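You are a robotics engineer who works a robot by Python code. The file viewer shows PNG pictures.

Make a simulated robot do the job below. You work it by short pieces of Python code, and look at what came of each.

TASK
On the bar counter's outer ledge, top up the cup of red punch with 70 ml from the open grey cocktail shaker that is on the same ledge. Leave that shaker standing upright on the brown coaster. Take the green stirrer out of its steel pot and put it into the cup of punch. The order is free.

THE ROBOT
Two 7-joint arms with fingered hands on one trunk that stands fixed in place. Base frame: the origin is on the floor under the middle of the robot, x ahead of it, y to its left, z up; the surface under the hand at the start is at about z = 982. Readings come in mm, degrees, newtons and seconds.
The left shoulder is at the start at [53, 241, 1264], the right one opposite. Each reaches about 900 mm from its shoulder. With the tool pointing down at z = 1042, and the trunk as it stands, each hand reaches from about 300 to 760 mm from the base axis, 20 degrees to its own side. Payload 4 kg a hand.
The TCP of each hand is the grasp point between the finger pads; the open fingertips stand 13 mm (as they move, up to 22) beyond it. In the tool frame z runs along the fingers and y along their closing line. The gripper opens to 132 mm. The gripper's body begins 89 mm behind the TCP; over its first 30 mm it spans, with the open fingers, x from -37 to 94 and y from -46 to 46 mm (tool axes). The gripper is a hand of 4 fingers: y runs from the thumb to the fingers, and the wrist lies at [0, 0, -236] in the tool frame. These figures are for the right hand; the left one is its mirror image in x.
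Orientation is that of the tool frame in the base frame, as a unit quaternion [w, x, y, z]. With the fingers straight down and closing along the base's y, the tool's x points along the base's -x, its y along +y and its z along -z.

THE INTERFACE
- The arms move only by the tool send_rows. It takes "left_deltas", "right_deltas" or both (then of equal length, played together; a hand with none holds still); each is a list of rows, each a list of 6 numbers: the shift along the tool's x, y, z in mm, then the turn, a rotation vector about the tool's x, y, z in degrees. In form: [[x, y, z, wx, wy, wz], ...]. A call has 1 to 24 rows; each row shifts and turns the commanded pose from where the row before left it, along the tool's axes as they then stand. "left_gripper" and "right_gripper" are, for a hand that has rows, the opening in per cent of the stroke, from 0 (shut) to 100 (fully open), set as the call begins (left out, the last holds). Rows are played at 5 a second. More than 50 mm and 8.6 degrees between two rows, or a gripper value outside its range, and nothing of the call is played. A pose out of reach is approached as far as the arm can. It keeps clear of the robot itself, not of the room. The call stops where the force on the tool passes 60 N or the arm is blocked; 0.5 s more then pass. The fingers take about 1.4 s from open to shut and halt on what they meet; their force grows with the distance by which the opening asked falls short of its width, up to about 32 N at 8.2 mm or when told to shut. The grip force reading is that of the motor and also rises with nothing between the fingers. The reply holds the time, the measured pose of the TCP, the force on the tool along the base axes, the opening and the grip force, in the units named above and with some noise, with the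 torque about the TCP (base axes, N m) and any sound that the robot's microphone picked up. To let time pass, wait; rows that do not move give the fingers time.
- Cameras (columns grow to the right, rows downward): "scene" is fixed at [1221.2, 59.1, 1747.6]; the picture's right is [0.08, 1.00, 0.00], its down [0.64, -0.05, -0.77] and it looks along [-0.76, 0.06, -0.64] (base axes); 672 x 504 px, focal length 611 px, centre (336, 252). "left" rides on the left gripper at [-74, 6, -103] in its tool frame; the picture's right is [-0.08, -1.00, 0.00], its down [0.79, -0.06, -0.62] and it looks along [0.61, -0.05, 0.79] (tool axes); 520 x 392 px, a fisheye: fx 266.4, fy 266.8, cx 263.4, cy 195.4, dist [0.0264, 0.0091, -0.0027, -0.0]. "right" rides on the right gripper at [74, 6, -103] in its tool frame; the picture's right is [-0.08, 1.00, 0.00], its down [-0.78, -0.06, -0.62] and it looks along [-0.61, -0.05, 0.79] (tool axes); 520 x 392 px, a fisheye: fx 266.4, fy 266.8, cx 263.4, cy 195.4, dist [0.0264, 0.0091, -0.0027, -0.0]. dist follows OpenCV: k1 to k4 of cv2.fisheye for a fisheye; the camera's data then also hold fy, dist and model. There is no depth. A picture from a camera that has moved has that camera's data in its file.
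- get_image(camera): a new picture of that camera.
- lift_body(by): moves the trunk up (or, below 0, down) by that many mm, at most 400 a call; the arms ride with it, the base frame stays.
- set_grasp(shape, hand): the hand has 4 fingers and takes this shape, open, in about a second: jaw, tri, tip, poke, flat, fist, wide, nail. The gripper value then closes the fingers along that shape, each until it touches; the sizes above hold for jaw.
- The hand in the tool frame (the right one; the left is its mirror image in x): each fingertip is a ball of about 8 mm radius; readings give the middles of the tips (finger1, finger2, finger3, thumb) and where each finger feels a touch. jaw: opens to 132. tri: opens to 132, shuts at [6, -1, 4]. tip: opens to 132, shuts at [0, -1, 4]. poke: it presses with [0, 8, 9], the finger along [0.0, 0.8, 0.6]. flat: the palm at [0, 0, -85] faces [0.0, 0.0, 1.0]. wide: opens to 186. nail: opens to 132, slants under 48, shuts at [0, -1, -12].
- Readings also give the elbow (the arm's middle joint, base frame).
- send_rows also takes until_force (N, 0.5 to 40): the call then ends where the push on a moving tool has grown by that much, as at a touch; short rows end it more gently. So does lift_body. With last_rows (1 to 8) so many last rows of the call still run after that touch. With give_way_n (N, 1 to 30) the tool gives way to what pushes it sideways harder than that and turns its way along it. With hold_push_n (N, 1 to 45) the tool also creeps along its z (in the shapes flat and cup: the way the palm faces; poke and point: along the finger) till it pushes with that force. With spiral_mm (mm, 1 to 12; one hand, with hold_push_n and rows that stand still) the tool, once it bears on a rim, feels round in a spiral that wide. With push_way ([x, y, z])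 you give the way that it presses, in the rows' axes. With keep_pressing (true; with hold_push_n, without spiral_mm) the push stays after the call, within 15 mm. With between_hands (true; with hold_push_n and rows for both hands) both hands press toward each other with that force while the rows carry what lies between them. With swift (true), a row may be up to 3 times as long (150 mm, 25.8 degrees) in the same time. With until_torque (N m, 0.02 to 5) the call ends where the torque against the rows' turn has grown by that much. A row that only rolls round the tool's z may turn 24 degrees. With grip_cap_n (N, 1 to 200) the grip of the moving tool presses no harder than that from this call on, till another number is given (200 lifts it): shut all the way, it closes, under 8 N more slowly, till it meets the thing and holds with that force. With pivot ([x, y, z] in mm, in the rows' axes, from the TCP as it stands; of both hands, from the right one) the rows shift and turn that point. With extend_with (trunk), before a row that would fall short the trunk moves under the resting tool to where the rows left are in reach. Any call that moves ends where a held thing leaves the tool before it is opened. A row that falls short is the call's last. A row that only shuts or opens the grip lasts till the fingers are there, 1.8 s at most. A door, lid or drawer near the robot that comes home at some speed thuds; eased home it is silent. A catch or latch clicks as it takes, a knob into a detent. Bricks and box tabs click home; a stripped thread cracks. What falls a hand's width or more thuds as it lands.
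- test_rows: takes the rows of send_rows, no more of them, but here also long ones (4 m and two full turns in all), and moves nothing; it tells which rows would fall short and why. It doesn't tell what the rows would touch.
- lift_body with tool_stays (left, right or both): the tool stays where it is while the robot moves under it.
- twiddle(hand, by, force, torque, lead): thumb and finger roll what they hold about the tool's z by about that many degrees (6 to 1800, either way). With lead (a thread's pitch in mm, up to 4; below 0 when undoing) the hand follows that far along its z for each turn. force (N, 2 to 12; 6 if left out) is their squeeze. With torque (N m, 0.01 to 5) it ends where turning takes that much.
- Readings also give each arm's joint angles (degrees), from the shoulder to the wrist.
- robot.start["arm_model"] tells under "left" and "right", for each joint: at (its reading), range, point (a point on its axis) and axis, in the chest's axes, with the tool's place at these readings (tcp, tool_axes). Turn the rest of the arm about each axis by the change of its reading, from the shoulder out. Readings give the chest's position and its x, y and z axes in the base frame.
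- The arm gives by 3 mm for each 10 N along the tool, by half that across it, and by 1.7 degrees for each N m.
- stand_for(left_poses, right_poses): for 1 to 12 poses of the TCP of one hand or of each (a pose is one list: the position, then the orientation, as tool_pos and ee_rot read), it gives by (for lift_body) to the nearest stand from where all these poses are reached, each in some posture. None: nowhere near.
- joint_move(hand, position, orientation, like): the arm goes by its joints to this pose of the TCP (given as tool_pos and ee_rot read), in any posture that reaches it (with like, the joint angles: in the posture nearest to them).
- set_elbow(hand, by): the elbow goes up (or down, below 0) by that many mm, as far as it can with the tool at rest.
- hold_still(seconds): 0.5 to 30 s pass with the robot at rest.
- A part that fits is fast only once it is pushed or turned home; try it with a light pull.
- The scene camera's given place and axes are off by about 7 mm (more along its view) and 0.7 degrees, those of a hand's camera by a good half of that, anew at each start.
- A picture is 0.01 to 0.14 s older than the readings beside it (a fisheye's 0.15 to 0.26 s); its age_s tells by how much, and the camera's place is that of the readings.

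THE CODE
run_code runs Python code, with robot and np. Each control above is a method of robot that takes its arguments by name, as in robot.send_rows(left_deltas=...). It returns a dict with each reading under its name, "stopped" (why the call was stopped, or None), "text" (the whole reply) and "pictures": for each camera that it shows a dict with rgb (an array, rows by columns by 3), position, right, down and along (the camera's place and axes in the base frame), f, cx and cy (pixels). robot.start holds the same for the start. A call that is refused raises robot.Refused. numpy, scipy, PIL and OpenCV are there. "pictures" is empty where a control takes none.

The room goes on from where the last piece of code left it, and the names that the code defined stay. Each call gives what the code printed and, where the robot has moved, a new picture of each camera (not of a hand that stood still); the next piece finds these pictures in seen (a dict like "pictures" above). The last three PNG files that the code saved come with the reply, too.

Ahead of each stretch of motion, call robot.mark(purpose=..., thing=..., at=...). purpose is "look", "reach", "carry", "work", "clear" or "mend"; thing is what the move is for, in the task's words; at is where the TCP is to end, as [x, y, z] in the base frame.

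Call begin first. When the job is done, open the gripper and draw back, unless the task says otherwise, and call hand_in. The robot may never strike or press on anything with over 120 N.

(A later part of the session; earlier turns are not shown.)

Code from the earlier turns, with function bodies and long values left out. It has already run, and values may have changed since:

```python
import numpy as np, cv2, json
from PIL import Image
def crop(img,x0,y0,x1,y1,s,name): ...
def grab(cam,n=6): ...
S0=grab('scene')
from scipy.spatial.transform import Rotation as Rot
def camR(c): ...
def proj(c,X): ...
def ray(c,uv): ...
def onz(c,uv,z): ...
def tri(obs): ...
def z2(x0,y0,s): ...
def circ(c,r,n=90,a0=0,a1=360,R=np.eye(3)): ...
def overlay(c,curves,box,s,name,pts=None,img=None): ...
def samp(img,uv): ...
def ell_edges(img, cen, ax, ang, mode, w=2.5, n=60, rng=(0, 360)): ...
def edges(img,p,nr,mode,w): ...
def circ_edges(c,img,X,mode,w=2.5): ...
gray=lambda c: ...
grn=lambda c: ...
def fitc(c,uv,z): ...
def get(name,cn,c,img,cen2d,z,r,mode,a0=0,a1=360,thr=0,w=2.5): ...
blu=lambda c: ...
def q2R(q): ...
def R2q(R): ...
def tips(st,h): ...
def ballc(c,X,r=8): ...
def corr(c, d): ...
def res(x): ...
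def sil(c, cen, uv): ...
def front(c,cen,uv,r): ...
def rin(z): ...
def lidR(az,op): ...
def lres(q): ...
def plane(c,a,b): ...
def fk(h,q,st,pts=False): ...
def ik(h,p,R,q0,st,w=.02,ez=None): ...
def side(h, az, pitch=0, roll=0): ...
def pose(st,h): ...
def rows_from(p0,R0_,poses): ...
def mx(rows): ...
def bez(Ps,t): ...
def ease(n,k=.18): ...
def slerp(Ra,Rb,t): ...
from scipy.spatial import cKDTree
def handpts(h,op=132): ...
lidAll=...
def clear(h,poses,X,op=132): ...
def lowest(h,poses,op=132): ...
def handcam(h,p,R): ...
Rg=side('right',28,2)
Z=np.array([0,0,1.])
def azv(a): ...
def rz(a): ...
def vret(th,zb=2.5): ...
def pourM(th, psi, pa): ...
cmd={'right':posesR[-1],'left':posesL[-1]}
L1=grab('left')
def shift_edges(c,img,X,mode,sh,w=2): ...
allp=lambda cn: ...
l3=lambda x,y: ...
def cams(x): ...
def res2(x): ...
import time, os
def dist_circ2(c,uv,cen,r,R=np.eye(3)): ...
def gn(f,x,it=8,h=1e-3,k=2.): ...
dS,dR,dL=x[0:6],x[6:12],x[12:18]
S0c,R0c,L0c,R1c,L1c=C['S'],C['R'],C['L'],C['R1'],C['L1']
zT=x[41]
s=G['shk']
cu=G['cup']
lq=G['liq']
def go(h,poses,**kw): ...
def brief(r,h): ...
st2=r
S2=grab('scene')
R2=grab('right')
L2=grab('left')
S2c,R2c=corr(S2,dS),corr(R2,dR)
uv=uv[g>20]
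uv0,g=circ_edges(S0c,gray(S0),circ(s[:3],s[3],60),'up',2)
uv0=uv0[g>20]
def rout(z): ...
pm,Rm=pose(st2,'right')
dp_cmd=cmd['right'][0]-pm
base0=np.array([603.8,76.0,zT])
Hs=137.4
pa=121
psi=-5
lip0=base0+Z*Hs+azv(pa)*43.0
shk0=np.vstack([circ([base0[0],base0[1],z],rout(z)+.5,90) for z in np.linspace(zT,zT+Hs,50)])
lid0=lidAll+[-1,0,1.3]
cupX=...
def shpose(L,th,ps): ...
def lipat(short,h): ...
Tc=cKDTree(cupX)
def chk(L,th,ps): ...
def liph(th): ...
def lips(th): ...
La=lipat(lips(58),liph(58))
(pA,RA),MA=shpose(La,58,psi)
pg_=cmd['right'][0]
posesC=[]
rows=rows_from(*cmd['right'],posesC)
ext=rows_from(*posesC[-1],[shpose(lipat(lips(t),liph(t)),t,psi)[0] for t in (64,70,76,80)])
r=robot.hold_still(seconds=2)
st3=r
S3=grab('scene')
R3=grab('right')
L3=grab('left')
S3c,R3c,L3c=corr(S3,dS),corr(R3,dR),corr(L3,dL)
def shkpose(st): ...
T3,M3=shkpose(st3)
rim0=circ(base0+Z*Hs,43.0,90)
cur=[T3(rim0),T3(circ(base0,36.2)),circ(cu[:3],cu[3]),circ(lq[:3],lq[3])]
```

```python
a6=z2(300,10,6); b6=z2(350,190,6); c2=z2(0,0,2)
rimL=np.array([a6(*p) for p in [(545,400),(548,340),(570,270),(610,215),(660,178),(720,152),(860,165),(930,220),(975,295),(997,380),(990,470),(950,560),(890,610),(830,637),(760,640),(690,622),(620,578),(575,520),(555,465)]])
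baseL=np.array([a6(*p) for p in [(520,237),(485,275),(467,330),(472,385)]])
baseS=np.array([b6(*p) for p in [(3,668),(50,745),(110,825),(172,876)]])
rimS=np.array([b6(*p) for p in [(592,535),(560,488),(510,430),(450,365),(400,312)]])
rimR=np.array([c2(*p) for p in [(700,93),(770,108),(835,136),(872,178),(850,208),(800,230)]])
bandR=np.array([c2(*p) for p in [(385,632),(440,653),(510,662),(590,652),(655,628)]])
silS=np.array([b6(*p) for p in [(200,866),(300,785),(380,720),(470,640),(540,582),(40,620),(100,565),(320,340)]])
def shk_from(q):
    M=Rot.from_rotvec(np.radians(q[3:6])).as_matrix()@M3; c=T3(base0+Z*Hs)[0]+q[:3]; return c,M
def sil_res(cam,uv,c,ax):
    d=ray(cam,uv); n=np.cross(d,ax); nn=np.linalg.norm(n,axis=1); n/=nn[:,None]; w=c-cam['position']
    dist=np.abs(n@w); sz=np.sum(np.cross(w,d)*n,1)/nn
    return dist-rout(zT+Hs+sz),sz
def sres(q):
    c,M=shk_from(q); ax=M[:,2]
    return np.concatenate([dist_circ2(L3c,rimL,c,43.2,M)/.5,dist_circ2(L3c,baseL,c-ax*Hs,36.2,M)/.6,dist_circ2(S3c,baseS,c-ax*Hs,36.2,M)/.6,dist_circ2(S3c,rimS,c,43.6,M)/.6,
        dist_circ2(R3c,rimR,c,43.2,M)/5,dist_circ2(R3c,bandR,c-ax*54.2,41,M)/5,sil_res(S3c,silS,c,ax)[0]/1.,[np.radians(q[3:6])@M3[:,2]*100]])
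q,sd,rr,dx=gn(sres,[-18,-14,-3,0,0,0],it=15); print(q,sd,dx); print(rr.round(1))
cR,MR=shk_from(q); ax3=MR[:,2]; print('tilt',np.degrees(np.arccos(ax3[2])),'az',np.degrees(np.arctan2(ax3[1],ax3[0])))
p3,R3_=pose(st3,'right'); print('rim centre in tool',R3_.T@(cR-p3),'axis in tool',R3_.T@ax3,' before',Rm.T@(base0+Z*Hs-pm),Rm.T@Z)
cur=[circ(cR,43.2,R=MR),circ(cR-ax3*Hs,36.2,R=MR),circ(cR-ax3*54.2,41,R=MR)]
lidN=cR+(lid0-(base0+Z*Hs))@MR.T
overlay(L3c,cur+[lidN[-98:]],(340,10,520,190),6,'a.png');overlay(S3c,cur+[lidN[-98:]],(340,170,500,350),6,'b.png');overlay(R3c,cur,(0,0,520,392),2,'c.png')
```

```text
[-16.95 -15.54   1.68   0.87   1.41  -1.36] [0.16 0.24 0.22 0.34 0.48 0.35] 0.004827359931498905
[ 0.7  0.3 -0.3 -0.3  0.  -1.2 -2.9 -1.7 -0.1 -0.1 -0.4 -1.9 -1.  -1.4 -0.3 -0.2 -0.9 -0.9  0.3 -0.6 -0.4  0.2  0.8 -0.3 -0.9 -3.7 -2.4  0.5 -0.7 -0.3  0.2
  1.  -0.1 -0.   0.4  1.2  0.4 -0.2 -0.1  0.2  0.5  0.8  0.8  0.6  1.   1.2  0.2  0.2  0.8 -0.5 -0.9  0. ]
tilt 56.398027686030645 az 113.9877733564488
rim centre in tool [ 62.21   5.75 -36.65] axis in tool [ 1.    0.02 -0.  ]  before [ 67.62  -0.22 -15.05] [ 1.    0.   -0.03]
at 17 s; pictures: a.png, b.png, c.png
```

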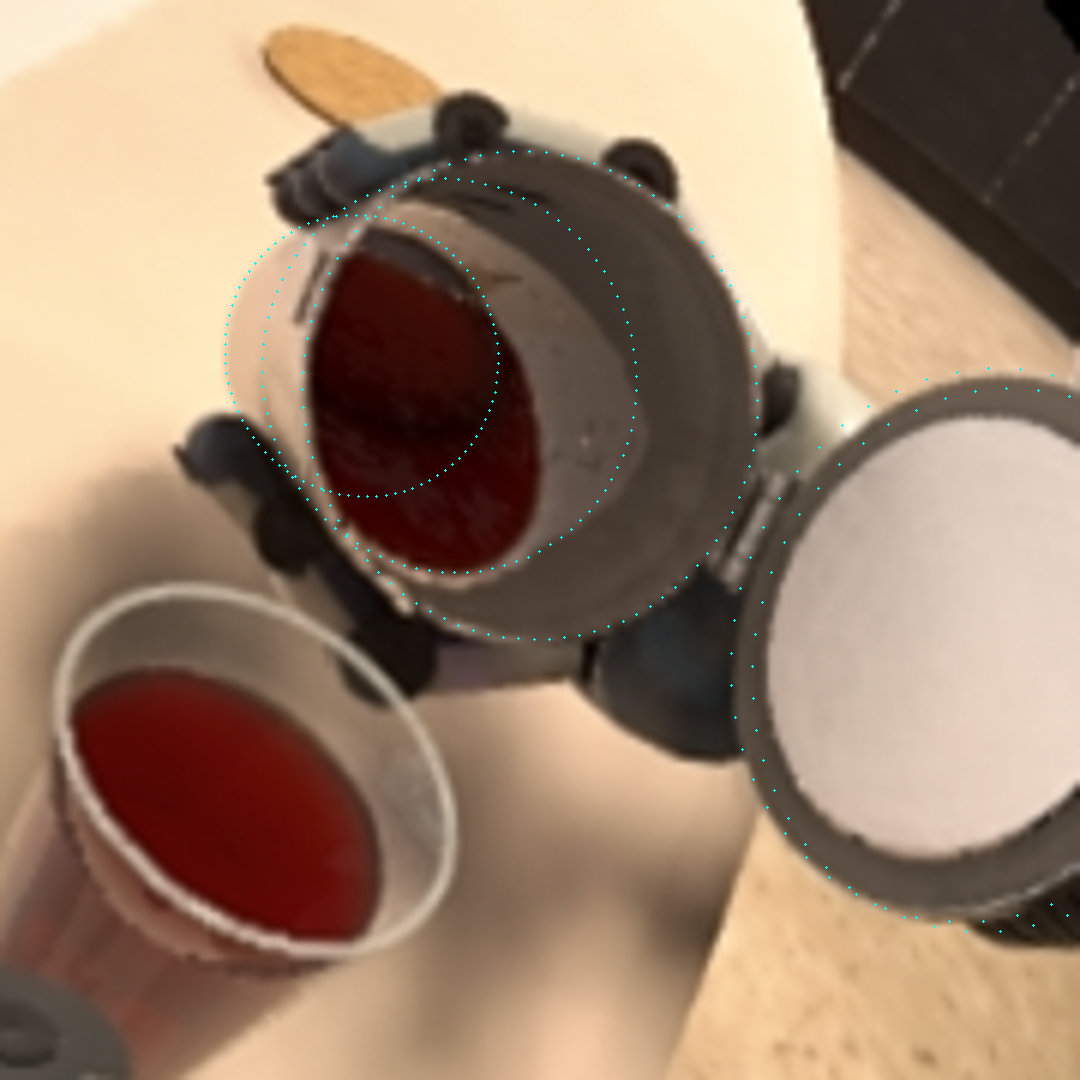

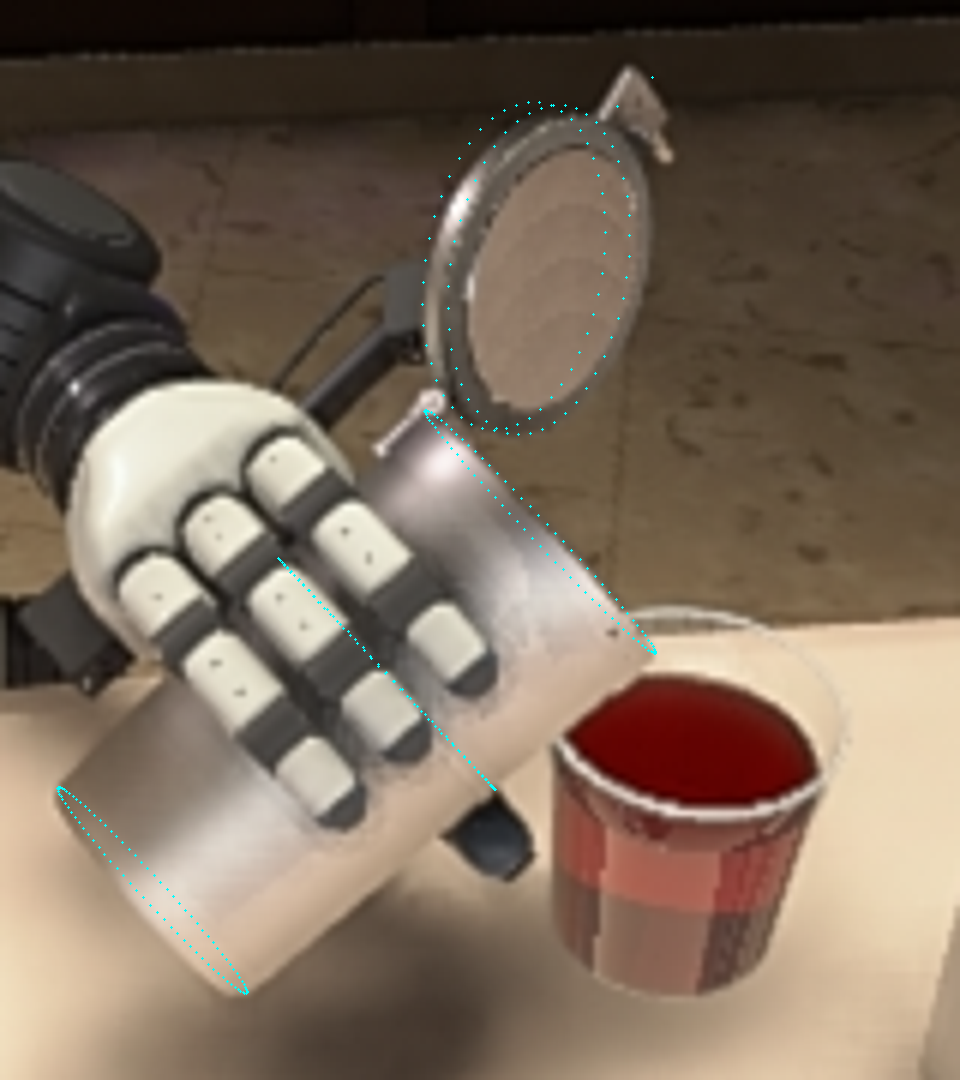

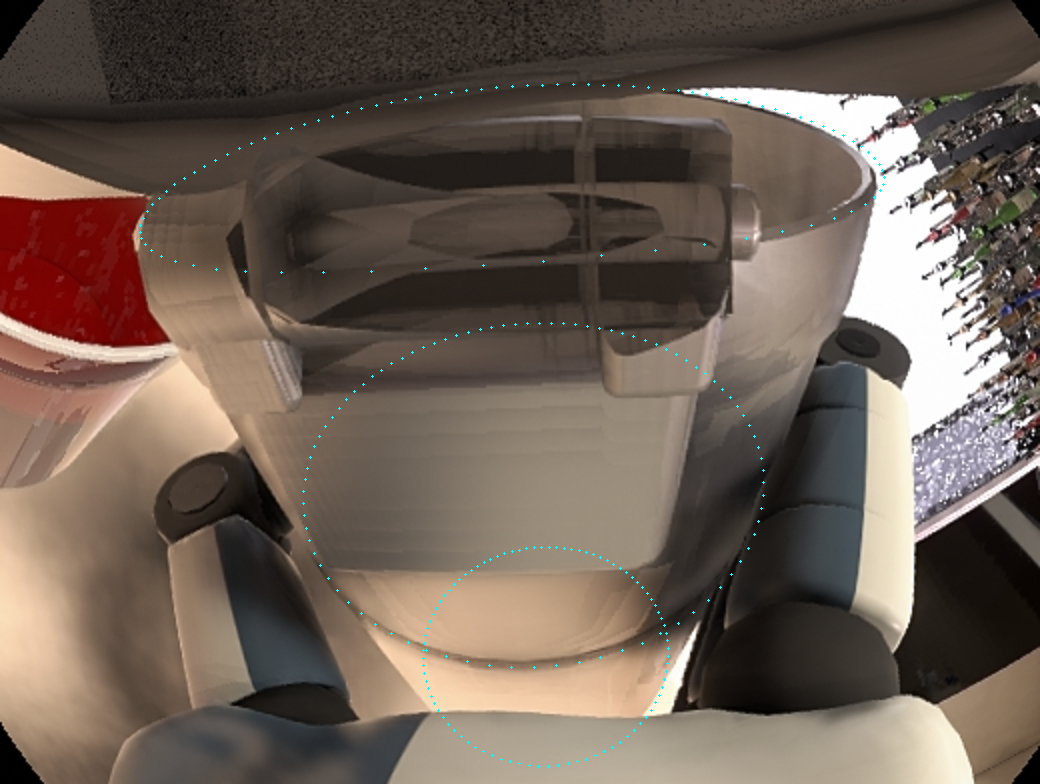

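```python
def ontool(c,uv,xt,st,h='right'):
    p,R=pose(st,h); d=ray(c,uv)@R; o=R.T@(c['position']-p); return o+d*((xt-o[0])/d[:,0])[:,None]
print('thumb PIP disc',ontool(R3c,[c2(205,490),c2(157,505),c2(255,485),c2(215,455)],11,st3))
print('thumb prox edge',ontool(R3c,[c2(170,560),c2(192,700)],5,st3))
print('L3 knuckle',ontool(L3c,[a6(628,660),a6(625,705),a6(530,525),a6(465,450)],11,st3))
# level in the shaker
def rin2(sz): return 35.3+(42.2-35.3)*(Hs+sz)/Hs
pts=[a6(*p) for p in [(745,325),(768,380),(780,450),(770,505),(742,553),(700,572),(650,565),(610,545)]]
zz=[]
for p in pts:
    d=ray(L3c,p)[0]; t=np.arange(200,450,.2); X=L3c['position']+t[:,None]*d; w=X-cR; sz=w@ax3; rr_=np.linalg.norm(w-sz[:,None]*ax3,axis=1)-rin2(sz)
    i=np.where((rr_[:-1]<0)&(rr_[1:]>=0))[0]; zz.append(X[i[0],2]); print(X[i[0]].round(1),sz[i[0]].round(1))
def vol(th,head,zb=2.):
    z_=np.linspace(zb,Hs,600); r_=rin2(z_-Hs); t=np.radians(th)
    u0=(z_*np.cos(t)-(Hs*np.cos(t)-42.2*np.sin(t)+head))/np.sin(t); c=np.clip(u0/r_,-1,1)
    return np.trapezoid(r_**2*(np.arccos(c)-c*np.sqrt(1-c*c)),z_)/1000
th3=np.degrees(np.arccos(ax3[2])); lipz=cR[2]-42.2*np.sin(np.radians(th3)); print('lip z',lipz,'level',np.median(zz),'vol',vol(th3,np.median(zz)-lipz))
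print([(t,round(vol(t,0))) for t in range(62,82,1)])
```

```text
thumb PIP disc [[ 11.   -55.36 -47.58]
 [ 11.   -65.34 -51.46]
 [ 11.   -44.52 -46.43]
 [ 11.   -57.5  -38.25]]
thumb prox edge [[  5.   -61.71 -59.54]
 [  5.   -45.79 -84.56]]
L3 knuckle [[ 11.   -55.73 -48.9 ]
 [ 11.   -64.89 -52.92]
 [ 11.   -38.83 -16.77]
 [ 11.   -30.26   2.15]]
[ 530.4  141.6 1081.4] -126.3
[ 517.5  154.2 1079.3] -113.5
[ 504.9  176.1 1077.7] -93.4
[ 499.   196.4 1076. ] -77.0
[ 497.5  220.1 1076.1] -58.4
[ 502.   235.6 1075.5] -48.4
[ 510.9  243.  1073.9] -46.6
[ 520.   244.1 1072.2] -49.8
lip z 1097.5247714648517 level 1076.031840698004 vol 149.45056248451263
[(62, 255), (63, 241), (64, 228), (65, 214), (66, 201), (67, 188), (68, 175), (69, 162), (70, 149), (71, 137), (72, 125), (73, 113), (74, 102), (75, 91), (76, 80), (77, 70), (78, 60), (79, 51), (80, 42), (81, 33)]
at 17 s; pictures: none, as the robot has not moved
```

```python
c_t=R3_.T@(cR-p3); M_t=R3_.T@MR; dp_cmd=cmd['right'][0]-p3; Rc3=cmd['right'][1]
shk_t=c_t+(np.vstack([shk0,lid0])-(base0+Z*Hs))@M_t.T
def hand2():
    Ps=[];Rs=[]
    def seg(pts,r):
        for a,b in zip(pts[:-1],pts[1:]):
            for t in np.linspace(0,1,10): Ps.append(np.array(a)*(1-t)+np.array(b)*t); Rs.append(r)
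    for x_ in (-3,3): seg([(x_,-28,-92),(x_,-55.4,-48),(x_,-39,-17),(x_,-32.6,1)],11.5)
    for x_ in (-23,0,23): seg([(x_,30,-89),(x_,58,-45),(x_,45,-15),(x_,31,4)],11)
    P0,R0_=handpts('right'); return np.vstack([Ps,P0[72:]]),np.r_[Rs,R0_[72:]]
H2,H2r=hand2(); paz=np.degrees(np.arctan2(ax3[1],ax3[0])); tilt_ax=np.cross(Z,azv(paz))
def liph(th): return float(np.interp(th,[50,58,64,69,76,82],[36,29,23,18,14.5,13]))
def lips(th): return float(np.interp(th,[50,58,64,69,76,82],[30,22,16,12,10,10]))
def ppose(th,short=None,h=None):
    D=Rot.from_rotvec(tilt_ax*np.radians(th-th3)).as_matrix(); R=D@R3_; a=R@M_t[:,2]
    dn=-(Z-a*a[2]); dn/=np.linalg.norm(dn); off=R@c_t+dn*43
    L=np.array([cu[0],cu[1],1067.3+(liph(th) if h is None else h)])-azv(paz)*(lips(th) if short is None else short)
    return (L-off+dp_cmd,D@Rc3)
def chk2(P_):
    p,R=P_[0]-dp_cmd,P_[1]@Rc3.T@R3_
    return [round(float(v),1) for v in (Tc.query(p+shk_t@R.T)[0].min(),(Tc.query(p+H2@R.T)[0]-H2r).min(),((p+H2@R.T)[:,2]-H2r).min()-zT,(p+shk_t@R.T)[:,2].min()-zT)]
print('now',cmd['right'][0],chk2(cmd['right']))
for th in (57,60,64,67,69,72,76,80): print(th,ppose(th)[0].round(1),chk2(ppose(th)))
print(robot.test_rows(right_deltas=rows_from(*cmd['right'],[ppose(t) for t in (60,64,69,73,77,81)]))['text'][:200])
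# gauge
def rcup(z): return 35.75+(z-1047.4)*.098
GA=np.arange(195,350,5.); GZ=np.arange(1038,1070,.25)
GX=np.array([[[cu[0]+rcup(z)*np.cos(np.radians(a)),cu[1]+rcup(z)*np.sin(np.radians(a)),z] for z in GZ] for a in GA])
rimX=circ(cu[:3],cu[3],48)
def reg(c,img):
    # shift of the rim's bright line against the model, px
    p=proj(c,rimX); tg=np.roll(p,-1,0)-np.roll(p,1,0); nr=np.c_[tg[:,1],-tg[:,0]]; nr/=np.linalg.norm(nr,axis=1)[:,None]
    uv,g=edges(img,p,nr,'ridge',1.5); d=np.sum((uv-p)*nr,1); ok=g>25; w=ok*1.
    for i in range(3):
        sh=np.linalg.lstsq(nr*w[:,None],d*w,rcond=None)[0]; w=ok/np.sqrt(np.maximum(1,np.abs(d-nr@sh)/.25))
    return sh,ok.sum()
def gauge(pic,sh=None,full=False):
    c=corr(pic,dL); im=pic['rgb'].astype(np.float32) if 'f32' not in pic else pic['f32'].astype(np.float32)
    if sh is None: sh,n=reg(c,im[:200,:,1])
    uv=(proj(c,GX.reshape(-1,3))+sh).reshape(len(GA),len(GZ),2).astype(np.float32)
    V=cv2.remap(im,uv[...,0]-.5,uv[...,1]-.5,cv2.INTER_CUBIC)
    if full: return V,sh
V,sh=gauge(L3,full=True); print(sh); V2,sh2=gauge(L2,full=True); print(sh2)
im=np.hstack([cv2.resize(np.clip(v,0,255).astype(np.uint8).transpose(1,0,2)[::-1],(31*16,128*5),interpolation=cv2.INTER_NEAREST) for v in (V2,V)]); Image.fromarray(im).save('a.png')
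for i in (4,10,16,22,28): print(GA[i]); print(V2[i,20:64:2,1].round()); print(V[i,20:64:2,1].round()); print((V[i,20:64:2,0]-V[i,20:64:2,1]).round())
print(GZ[20:64:2])
```

```text
now [ 560.16  228.43 1095.97] [15.9, 17.3, 49.5, 41.1]
57 [ 580.1  234.9 1097.1] [16.0, 16.9, 50.4, 42.7]
60 [ 578.8  237.7 1098.1] [13.7, 16.4, 50.0, 46.1]
64 [ 577.   241.7 1099.2] [10.6, 15.5, 49.5, 50.8]
67 [ 575.8  244.4 1100.1] [8.6, 15.3, 49.4, 54.4]
69 [ 575.   246.3 1100.6] [7.4, 15.1, 49.3, 57.0]
72 [ 574.3  247.9 1102.9] [7.4, 15.4, 50.8, 62.3]
76 [ 573.2  250.3 1105.9] [7.6, 15.3, 52.9, 69.7]
80 [ 572.5  252.  1109.7] [8.8, 15.9, 56.2, 78.2]
every row is in reach
right fingertips at the last pose, as now bent (base frame): [[568.0, 271.0, 1146.0], [577.0, 250.0, 1140.0], [587.0, 230.0, 1135.0], [573.0, 258.0, 1077.0]]
[0.49 0.52]
[0.28 0.54]
215.0
[ 38.  38.  36.  34.  34.  41.  58.  75.  97. 122. 153. 177. 194. 209. 224. 230. 229. 227. 226. 226. 226. 226.]
[ 42.  41.  40.  40.  43.  47.  53.  60.  71.  83.  94. 102. 109. 115. 117. 116. 113. 110. 108. 108. 108. 108.]
[45. 42. 40. 38. 35. 32. 30. 29. 28. 26. 25. 25. 24. 24. 24. 24. 24. 23. 23. 23. 23. 22.]
245.0
[ 36.  36.  36.  36.  42.  60.  80. 102. 128. 161. 192. 209. 218. 224. 227. 228. 227. 226. 226. 227. 227. 227.]
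[ 40.  40.  41.  42.  45.  50.  59.  70.  84.  98. 111. 119. 122. 124. 125. 124. 122. 120. 119. 119. 119. 118.]
[53. 49. 45. 41. 38. 35. 32. 30. 28. 27. 27. 26. 26. 26. 26. 26. 25. 25. 25. 25. 25. 24.]
275.0
[ 33.  38.  48.  61.  74.  92. 114. 134. 151. 168. 190. 207. 216. 220. 222. 221. 221. 220. 221. 221. 221. 222.]
[ 37.  39.  42.  47.  52.  57.  65.  74.  83.  94. 105. 115. 119. 121. 121. 121. 120. 119. 119. 118. 119. 119.]
[52. 49. 46. 41. 37. 34. 31. 29. 28. 27. 26. 26. 26. 26. 26. 26. 26. 26. 25. 25. 25. 25.]
305.0
[ 27.  29.  30.  32.  41.  61.  84. 110. 139. 166. 185. 199. 212. 219. 220. 220. 221. 221. 221. 221. 221. 221.]
[31. 31. 33. 33. 36. 45. 56. 67. 79. 87. 92. 93. 94. 96. 96. 96. 95. 94. 93. 92. 91. 90.]
[56. 53. 49. 46. 43. 38. 35. 32. 30. 27. 25. 24. 22. 21. 20. 20. 19. 19. 19. 19. 19. 18.]
335.0
[ 27.  23.  22.  26.  30.  36.  50.  74.  95. 118. 147. 168. 183. 197. 213. 217. 216. 217. 218. 216. 214. 214.]
[30. 30. 30. 31. 32. 32. 35. 41. 48. 55. 62. 70. 75. 78. 82. 83. 81. 80. 80. 80. 79. 78.]
[44. 41. 39. 37. 34. 32. 30. 28. 26. 25. 24. 22. 21. 20. 19. 19. 18. 18. 17. 17. 16. 16.]
[1043.  1043.5 1044.  1044.5 1045.  1045.5 1046.  1046.5 1047.  1047.5 1048.  1048.5 1049.  1049.5 1050.  1050.5 1051.  1051.5 1052.  1052.5 1053.  1053.5]
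at 17 s; pictures: scene, a.png
```

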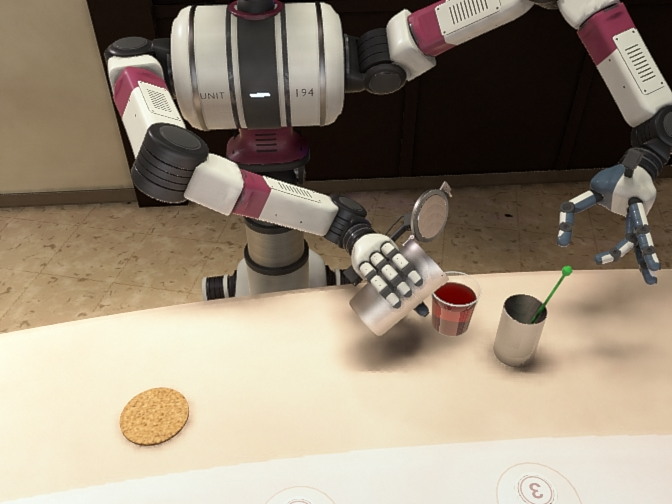

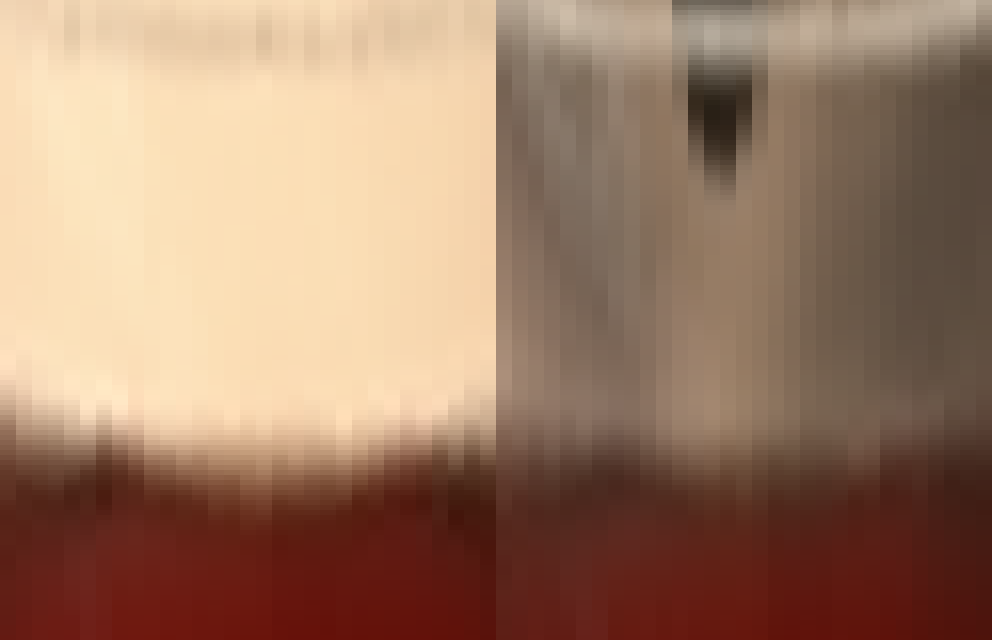

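```python
def level(pic,sh=None,show=False):
    V,sh=gauge(pic,sh,full=True); Gc=V[...,1]; ra=Gc/np.maximum(V[...,0],1); out=np.full(len(GA),np.nan)
    for i in range(len(GA)):
        hi=(ra[i]>.64)&(Gc[i]>45); k=np.where(hi[:-3]&hi[1:-2]&hi[2:-1]&hi[3:])[0]
        if len(k)==0 or k[0]<12: continue
        k=k[0]; lo=np.median(Gc[i,max(0,k-18):k-8]); top=Gc[i,k:k+12].max(); m=(lo+top)/2
        seg=Gc[i,k-10:k+12]; j=np.where((seg[:-1]<m)&(seg[1:]>=m))[0]
        if len(j)==0: continue
        j=j[0]; out[i]=GZ[k-10+j]+.25*(m-seg[j])/(seg[j+1]-seg[j])
    return out,sh
o3,sh3=level(L3); o2,_=level(L2); print(o3); print(o2)
p=robot.get_image(camera='left')['pictures']['left']; t0=time.time(); o,sh=level(p); print(time.time()-t0,np.nanmedian(o-o3),sh)
p0=cmd['right'][0]; poses=[]
for t in ease(7,.35):
    th=th3+(67-th3)*t; P_=ppose(th); poses.append((P_[0]+(p0-ppose(th3)[0])*(1-t)**1.5,P_[1])); print(round(th,1),chk2(poses[-1]))
robot.mark(purpose='work',thing='pour 70 ml from the shaker into the cup of punch',at=[float(v) for v in ppose(75)[0]])
r=go('right',poses); brief(r,'right'); print(r['right_touch'],r['right_fingertips']); st4=r; thc=67.
S4=grab('scene',3);L4=grab('left',3); S4c,L4c=corr(S4,dS),corr(L4,dL)
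p4,R4=pose(st4,'right'); cR4=p4+R4@c_t; MR4=R4@M_t
cur=[circ(cR4,43.2,R=MR4),circ(cR4-MR4[:,2]*Hs,36.2,R=MR4),circ(cu[:3],cu[3])]
overlay(L4c,cur,(300,20,480,190),6,'a.png');overlay(S4c,cur,(350,190,530,370),6,'b.png')
o4,sh4=level(L4); print(o4-o3,sh4)
```

```text
[1046.96 1046.85 1047.11 1046.83 1047.15 1047.21 1047.48 1047.54 1047.39 1047.03 1046.87 1046.61 1046.44 1046.37 1046.6  1046.31 1046.56 1046.67 1046.44
 1046.48 1046.64 1046.64 1046.3  1046.49 1047.26 1047.33 1047.32 1047.51 1047.53 1047.62 1047.5 ]
[1048.03 1047.48 1047.52 1047.37 1047.37 1047.59 1047.94 1047.75 1047.44 1047.03 1046.95 1046.66 1046.61 1046.4  1046.41 1046.09 1046.   1046.26 1046.24
 1046.36 1046.45 1046.47 1046.63 1046.88 1047.31 1047.43 1047.5  1047.75 1047.26 1047.66 1047.24]
0.01640033721923828 0.009770229458808899 [0.5  0.53]
56.9 [15.5, 17.2, 49.6, 41.7]
58.3 [14.4, 16.7, 49.6, 43.5]
60.6 [12.7, 16.3, 49.5, 46.3]
62.8 [11.1, 15.9, 49.4, 49.2]
65.1 [9.7, 15.5, 49.4, 52.1]
66.5 [8.9, 15.3, 49.4, 53.8]
67.0 [8.6, 15.3, 49.4, 54.4]
t 18.4 stopped None pos [576.0, 243.9, 1099.3] F [-0.7, -0.7, -5.1] M [0.1, -0.13, 0.0] open 50.2 grip 32.1
  err [ 0.2 -0.5 -0.8] [ 0.31 -0.13 -0.22]
[[24.4, 43.5, -27.5], [1.6, 40.3, -25.9], [-22.6, 38.8, -23.0], [-0.2, -33.9, -19.3]] [[23.1, 32.9, 3.0], [0.3, 30.3, 3.6], [-23.1, 27.9, 4.1], [-0.5, -32.6, 0.8]]
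[ 0.28  0.12 -0.05  0.61  0.18  0.15  0.06 -0.03  0.01  0.11  0.01  0.24  0.14  0.24  0.04  0.25 -0.1  -0.04  0.09 -0.08 -0.05  0.25  0.57  0.53  0.1   0.06
  0.24  0.25  0.06 -0.02 -0.07] [0.4  0.46]
at 19 s; pictures: scene, right, a.png, b.png
```

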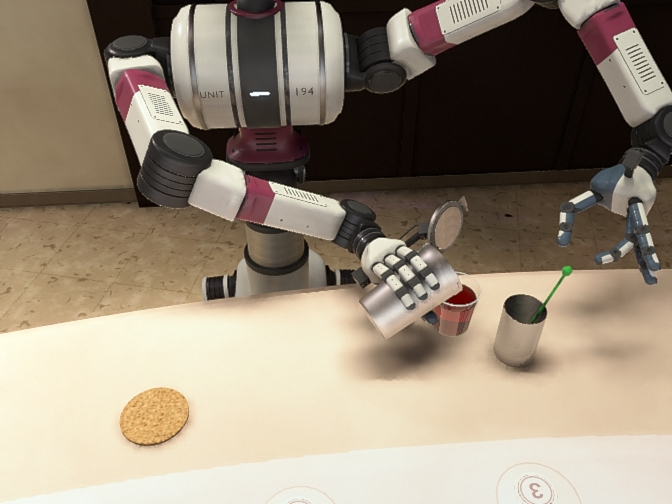

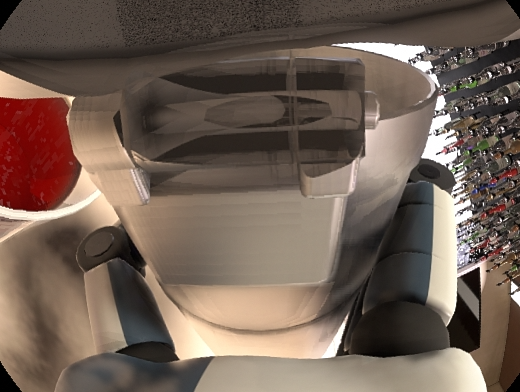

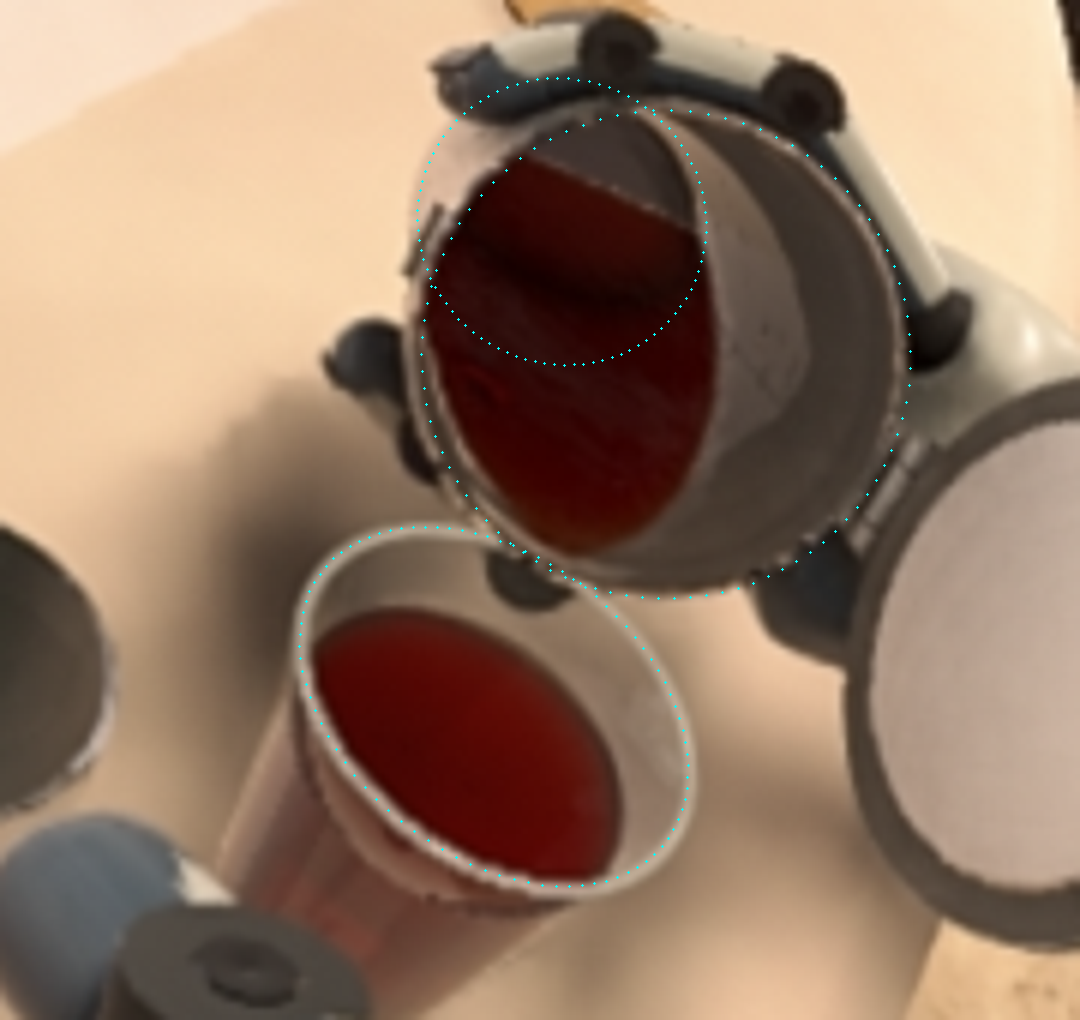

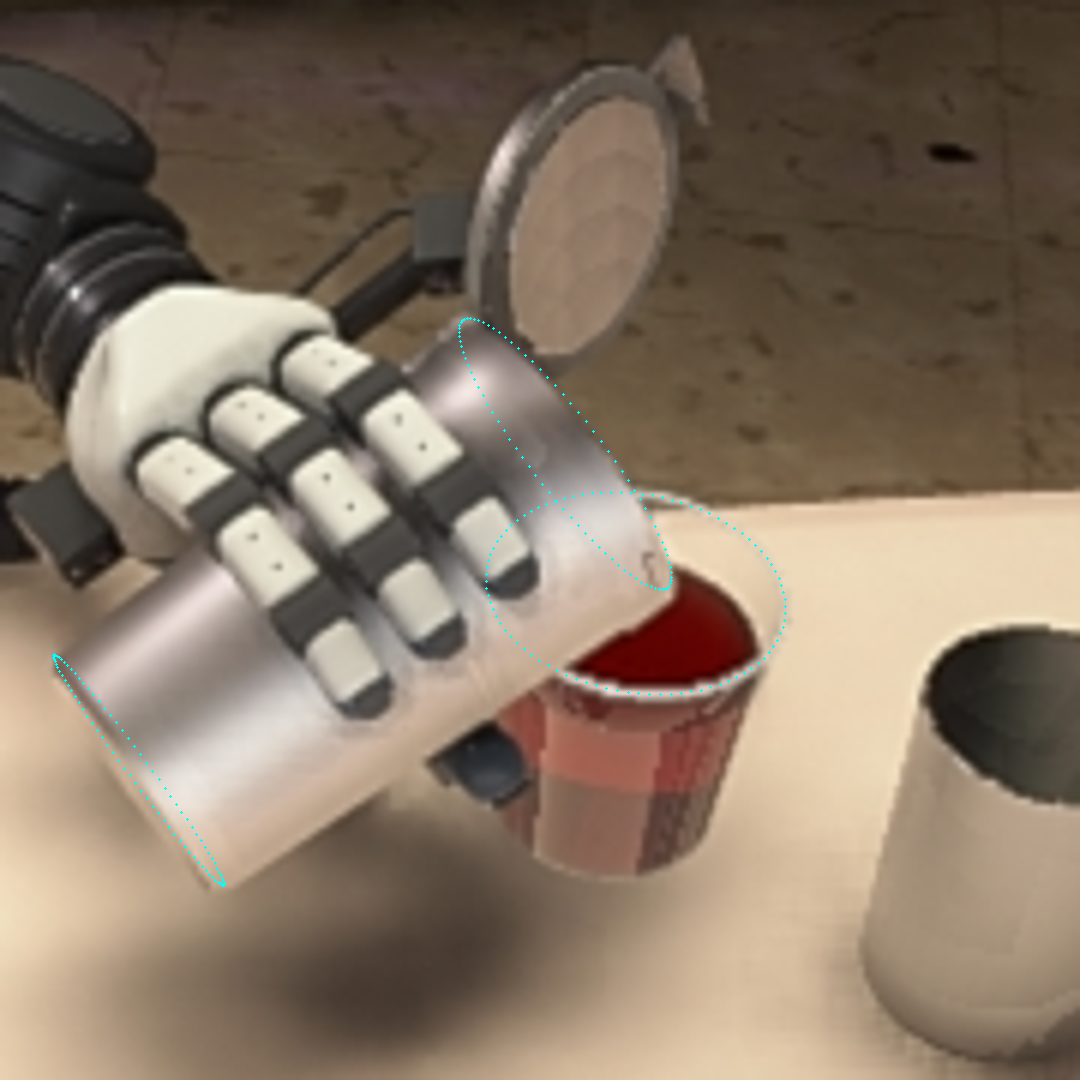

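```python
SEC=((GA>=200)&(GA<=250))|((GA>=305)&(GA<=345))
def dvol(dz): r0=36.0; r1=r0+.098*dz; return np.pi/3*dz*(r0*r0+r0*r1+r1*r1)/1000
def measure():
    pic=robot.get_image(camera='left')['pictures']['left']
    o,sh=level(pic,sh=None)
    if np.linalg.norm(sh-sh4)>.8: o,sh=level(pic,sh=sh4)
    d=(o-o3-.08)[SEC]; n=np.isfinite(d).sum()
    return (dvol(float(np.nanmedian(d))) if n>=7 else np.nan),pic,d
def redout(pic):
    im=pic['rgb'][300:400,340:500].astype(int); m=(im[...,0]>70)&(im[...,1]<.5*im[...,0]); m[:38,88:140]=False; return int(m.sum())
print('red outside',redout(S4))
def back(to=60):
    global thc
    ths=[thc-(thc-to)*u for u in (.22,.5,.76,.93,1)]
    r=go('right',[ppose(t) for t in ths]); thc=to; return r
log=[];pics=[];TARGET=68.5; V=0.;Q=0.;tp=st4['t'];why=''
try:
    for it in range(45):
        rem=TARGET-V
        if it==0: d=2.6
        elif V<2 and Q<2: d=1.4
        else:
            want=float(np.clip(rem/2.2,4,13)); d=float(np.clip((want-Q)*.16+(Q*.055 if rem>24 else 0),0,1.3))
            if d<.15: d=0
        d=min(d,77.5-thc)
        n=3 if d>2 else 2 if d>.3 else 1
        r=go('right',[ppose(thc+d*(k+1)/n) for k in range(n)]); thc+=d
        Vn,pic,dd=measure(); sp=robot.get_image(camera='scene')['pictures']['scene']; pics.append((pic,sp))
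        t=r['t']; ro=redout(sp)
        if not np.isfinite(Vn): why='gauge lost'; break
        Q=max(0,(Vn-V)/max(t-tp,.15)); V=Vn; tp=t; log.append((t,round(thc,2),round(V,1),round(Q,1),round(float(np.nanstd(dd)),2),r['right_wrist_force'][2],r['right_opening'],ro))
        if r['stopped']: why='stopped'; break
        if ro>12: why='red outside'; break
        if thc>=73.6 and V<6: why='no rise'; break
        if thc>=77.4 and Q<1.5: why='max tilt'; break
        if V+Q*1.15>=TARGET:
            w=(TARGET-V)/max(Q,.5)-.68
            if w>0: time.sleep(min(w,.5))
            why='target'; break
finally:
    r=back()
print(why); [print(l) for l in log]; brief(r,'right')
r=robot.hold_still(seconds=2); print(r['right_mean force']); st5=r
V,pic,dd=measure(); print('now',V,dd)
S5=grab('scene',4);L5=grab('left',4)
k=np.linspace(0,len(pics)-1,min(8,len(pics))).astype(int)
tiles=[cv2.resize(pics[i][0]['rgb'][70:190,320:440],(360,360),interpolation=cv2.INTER_CUBIC) for i in k]
while len(tiles)<8: tiles.append(tiles[-1]*0)
Image.fromarray(np.vstack([np.hstack(tiles[:4]),np.hstack(tiles[4:])])).save('a.png')
crop(L5['rgb'],300,20,480,200,6,'b.png');crop(S5['rgb'],340,200,540,400,5,'c.png')
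```

```text
red outside 0
target
(20.5, 69.6, 1.8, 0.8, 0.38, -4.1, 50.2, 0)
(21.3, 71.0, 7.9, 7.7, 0.36, -4.2, 50.2, 0)
(22.0, 72.27, 22.0, 20.1, 0.5, -3.8, 50.2, 0)
(22.4, 72.27, 30.9, 22.3, 0.67, -2.9, 50.2, 0)
(22.8, 72.27, 34.7, 9.5, 0.51, -3.9, 50.2, 0)
(23.8, 73.35, 43.8, 9.0, 0.6, -3.8, 50.2, 0)
(24.5, 74.2, 55.0, 16.1, 0.59, -4.5, 50.2, 0)
t 26.1 stopped None pos [579.0, 236.6, 1098.2] F [0.6, -0.7, -3.7] M [0.08, -0.13, 0.01] open 50.2 grip 31.9
  err [ 0.2 -1.1  0.1] [-0.25  0.15 -0.18]
[0.15, 0.11, -3.44]
now 59.7249568758388 [15.61 14.83 15.06 14.23 14.05 13.81 13.63 13.54 13.6  13.45 13.89 14.29 14.18 13.58 13.81 14.01 14.32 14.37 14.5  14.82]
at 28 s; pictures: scene, right, a.png, b.png, c.png
```

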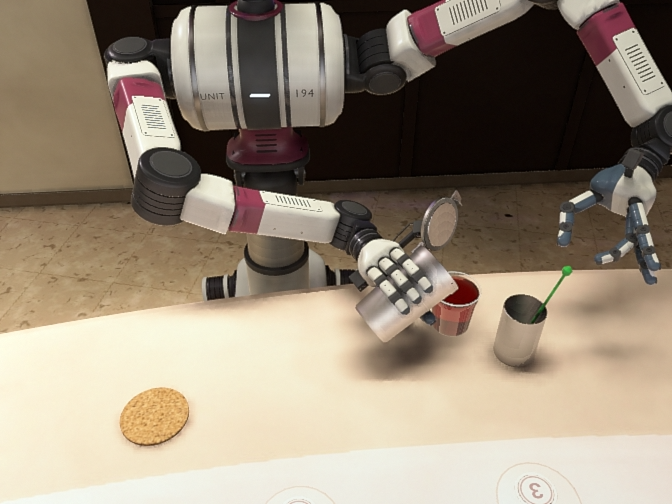

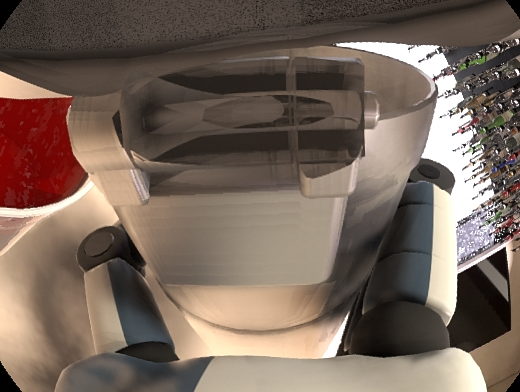

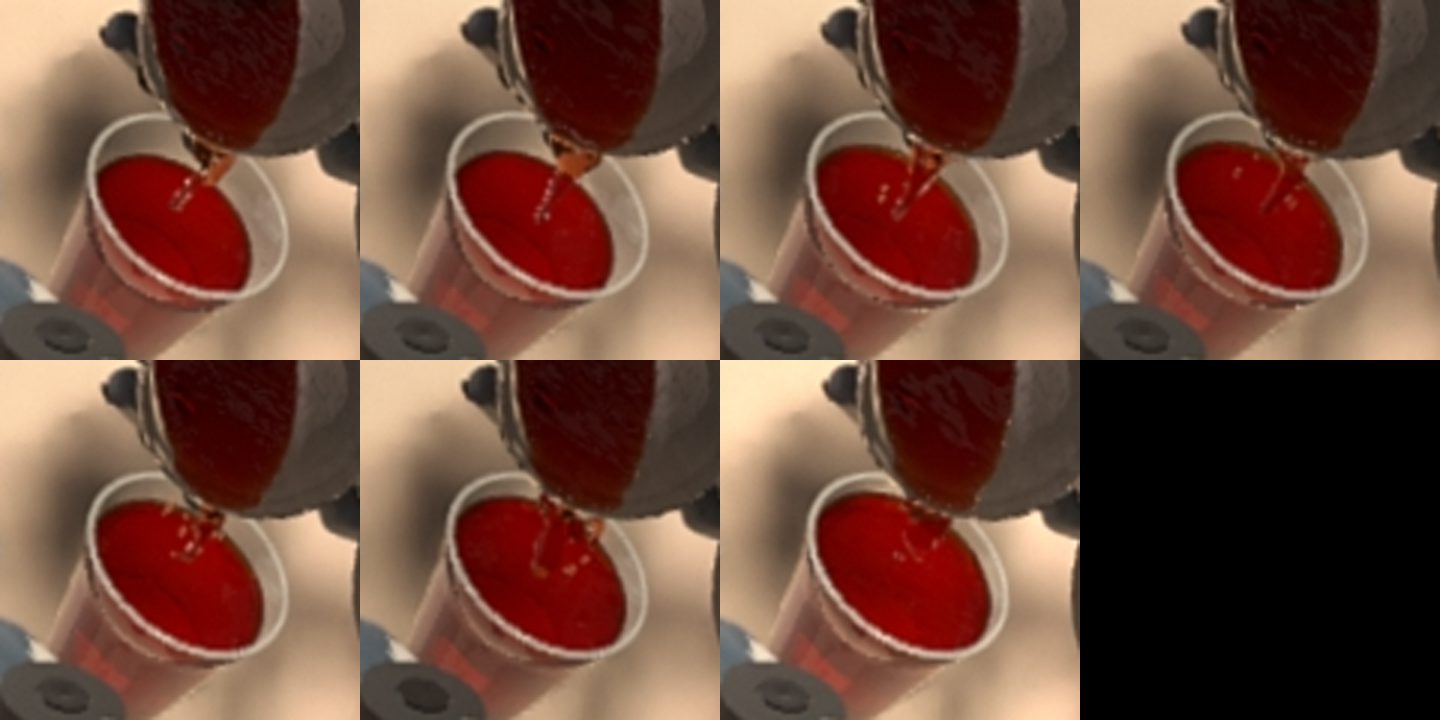

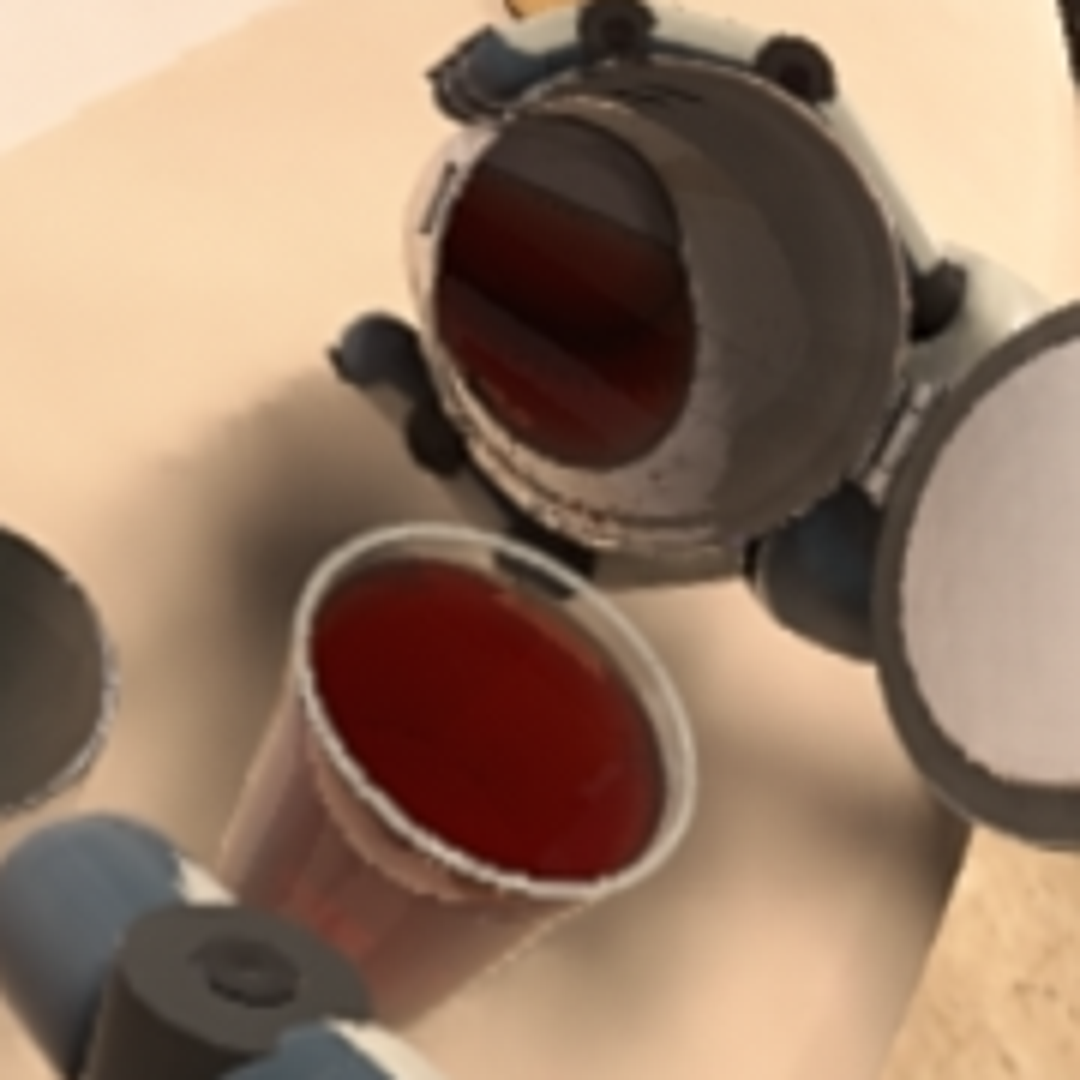

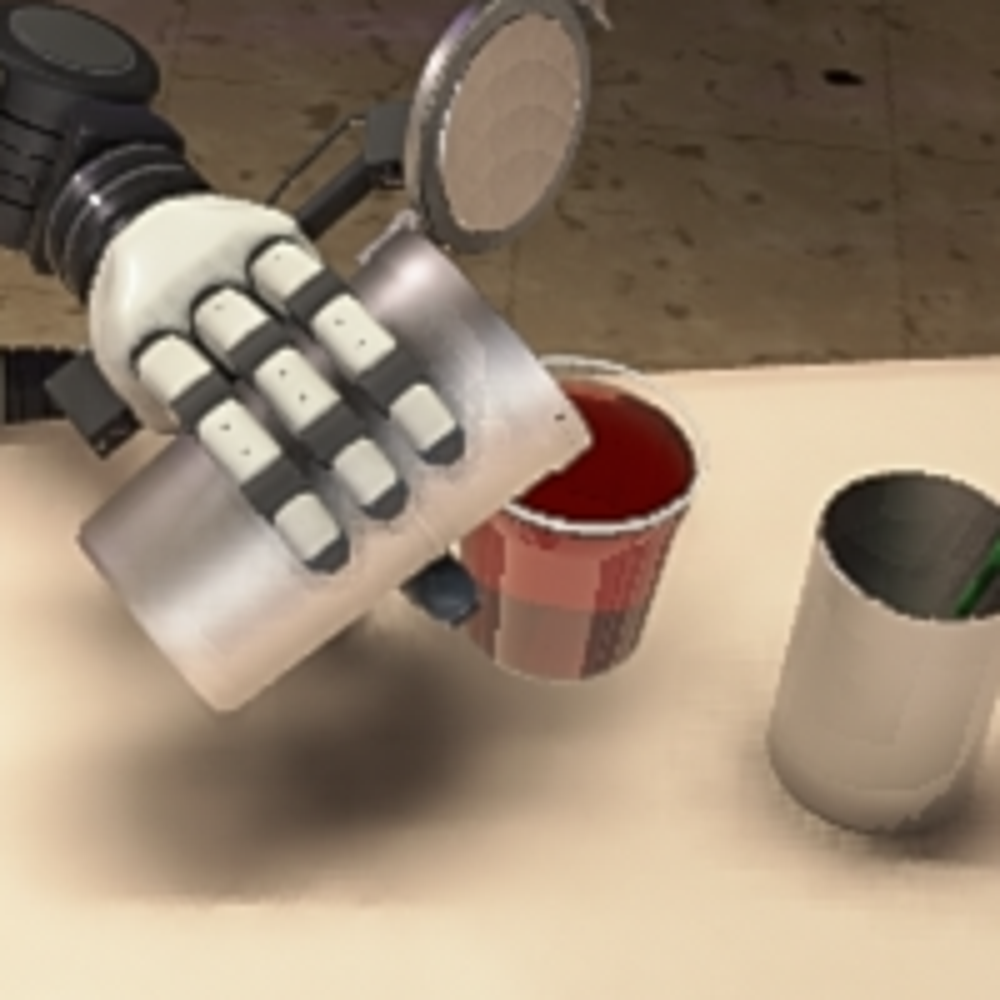

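```python
S5=grab('scene',8);L5=grab('left',8);R5=grab('right',6)
S5c,L5c,R5c=corr(S5,dS),corr(L5,dL),corr(R5,dR)
def unwrap(c,img,A,sh=(0,0),Zs=np.arange(1036,1072,.25),rf=rcup):
    X=np.array([[[cu[0]+rf(z)*np.cos(np.radians(a)),cu[1]+rf(z)*np.sin(np.radians(a)),z] for z in Zs] for a in A])
    uv=(proj(c,X.reshape(-1,3))+sh).reshape(len(A),len(Zs),2).astype(np.float32)
    return cv2.remap(img.astype(np.float32),uv[...,0]-.5,uv[...,1]-.5,cv2.INTER_CUBIC)
def show(Vs,name):
    ims=[]
    for v in Vs:
        im=cv2.resize(np.clip(v,0,255).astype(np.uint8).transpose(1,0,2)[::-1].copy(),(330,144*6),interpolation=cv2.INTER_LINEAR)
        for z in range(1040,1072,2):
            y=int((1071.875-z)*24); cv2.line(im,(0,y),(12,y),(0,255,255),1); cv2.putText(im,str(z-1000),(14,y+4),0,.4,(0,255,255))
        ims.append(im)
    Image.fromarray(np.hstack(ims)).save(name)
A=np.arange(195,350,2.)
show([unwrap(L3c,L3['f32'],A,level(L3)[1]),unwrap(L5c,L5['f32'],A,level(L5)[1]),unwrap(S3c,S3['f32'],np.arange(90,200,2.)),unwrap(S5c,S5['f32'],np.arange(90,200,2.))],'a.png')
print(level(L5)[1],level(L3)[1])
a=overlay(R3c,[circ(cu[:3],cu[3],180),circ(lq[:3],rcup(lq[2]),180)],(0,80,110,260),6,'b.png')
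b=overlay(R5c,[circ(cu[:3],cu[3],180),circ([cu[0],cu[1],1062],rcup(1062),180)],(0,80,110,260),6,'b.png')
Image.fromarray(np.hstack([a,b])).save('b.png')
Image.fromarray(np.hstack([cv2.resize(x_['rgb'][262:342,420:490],(700,800),interpolation=cv2.INTER_CUBIC) for x_ in (S3,S5)])).save('c.png')
```

```text
[0.43 0.51] [0.49 0.52]
at 28 s; pictures: a.png, b.png, c.png
```

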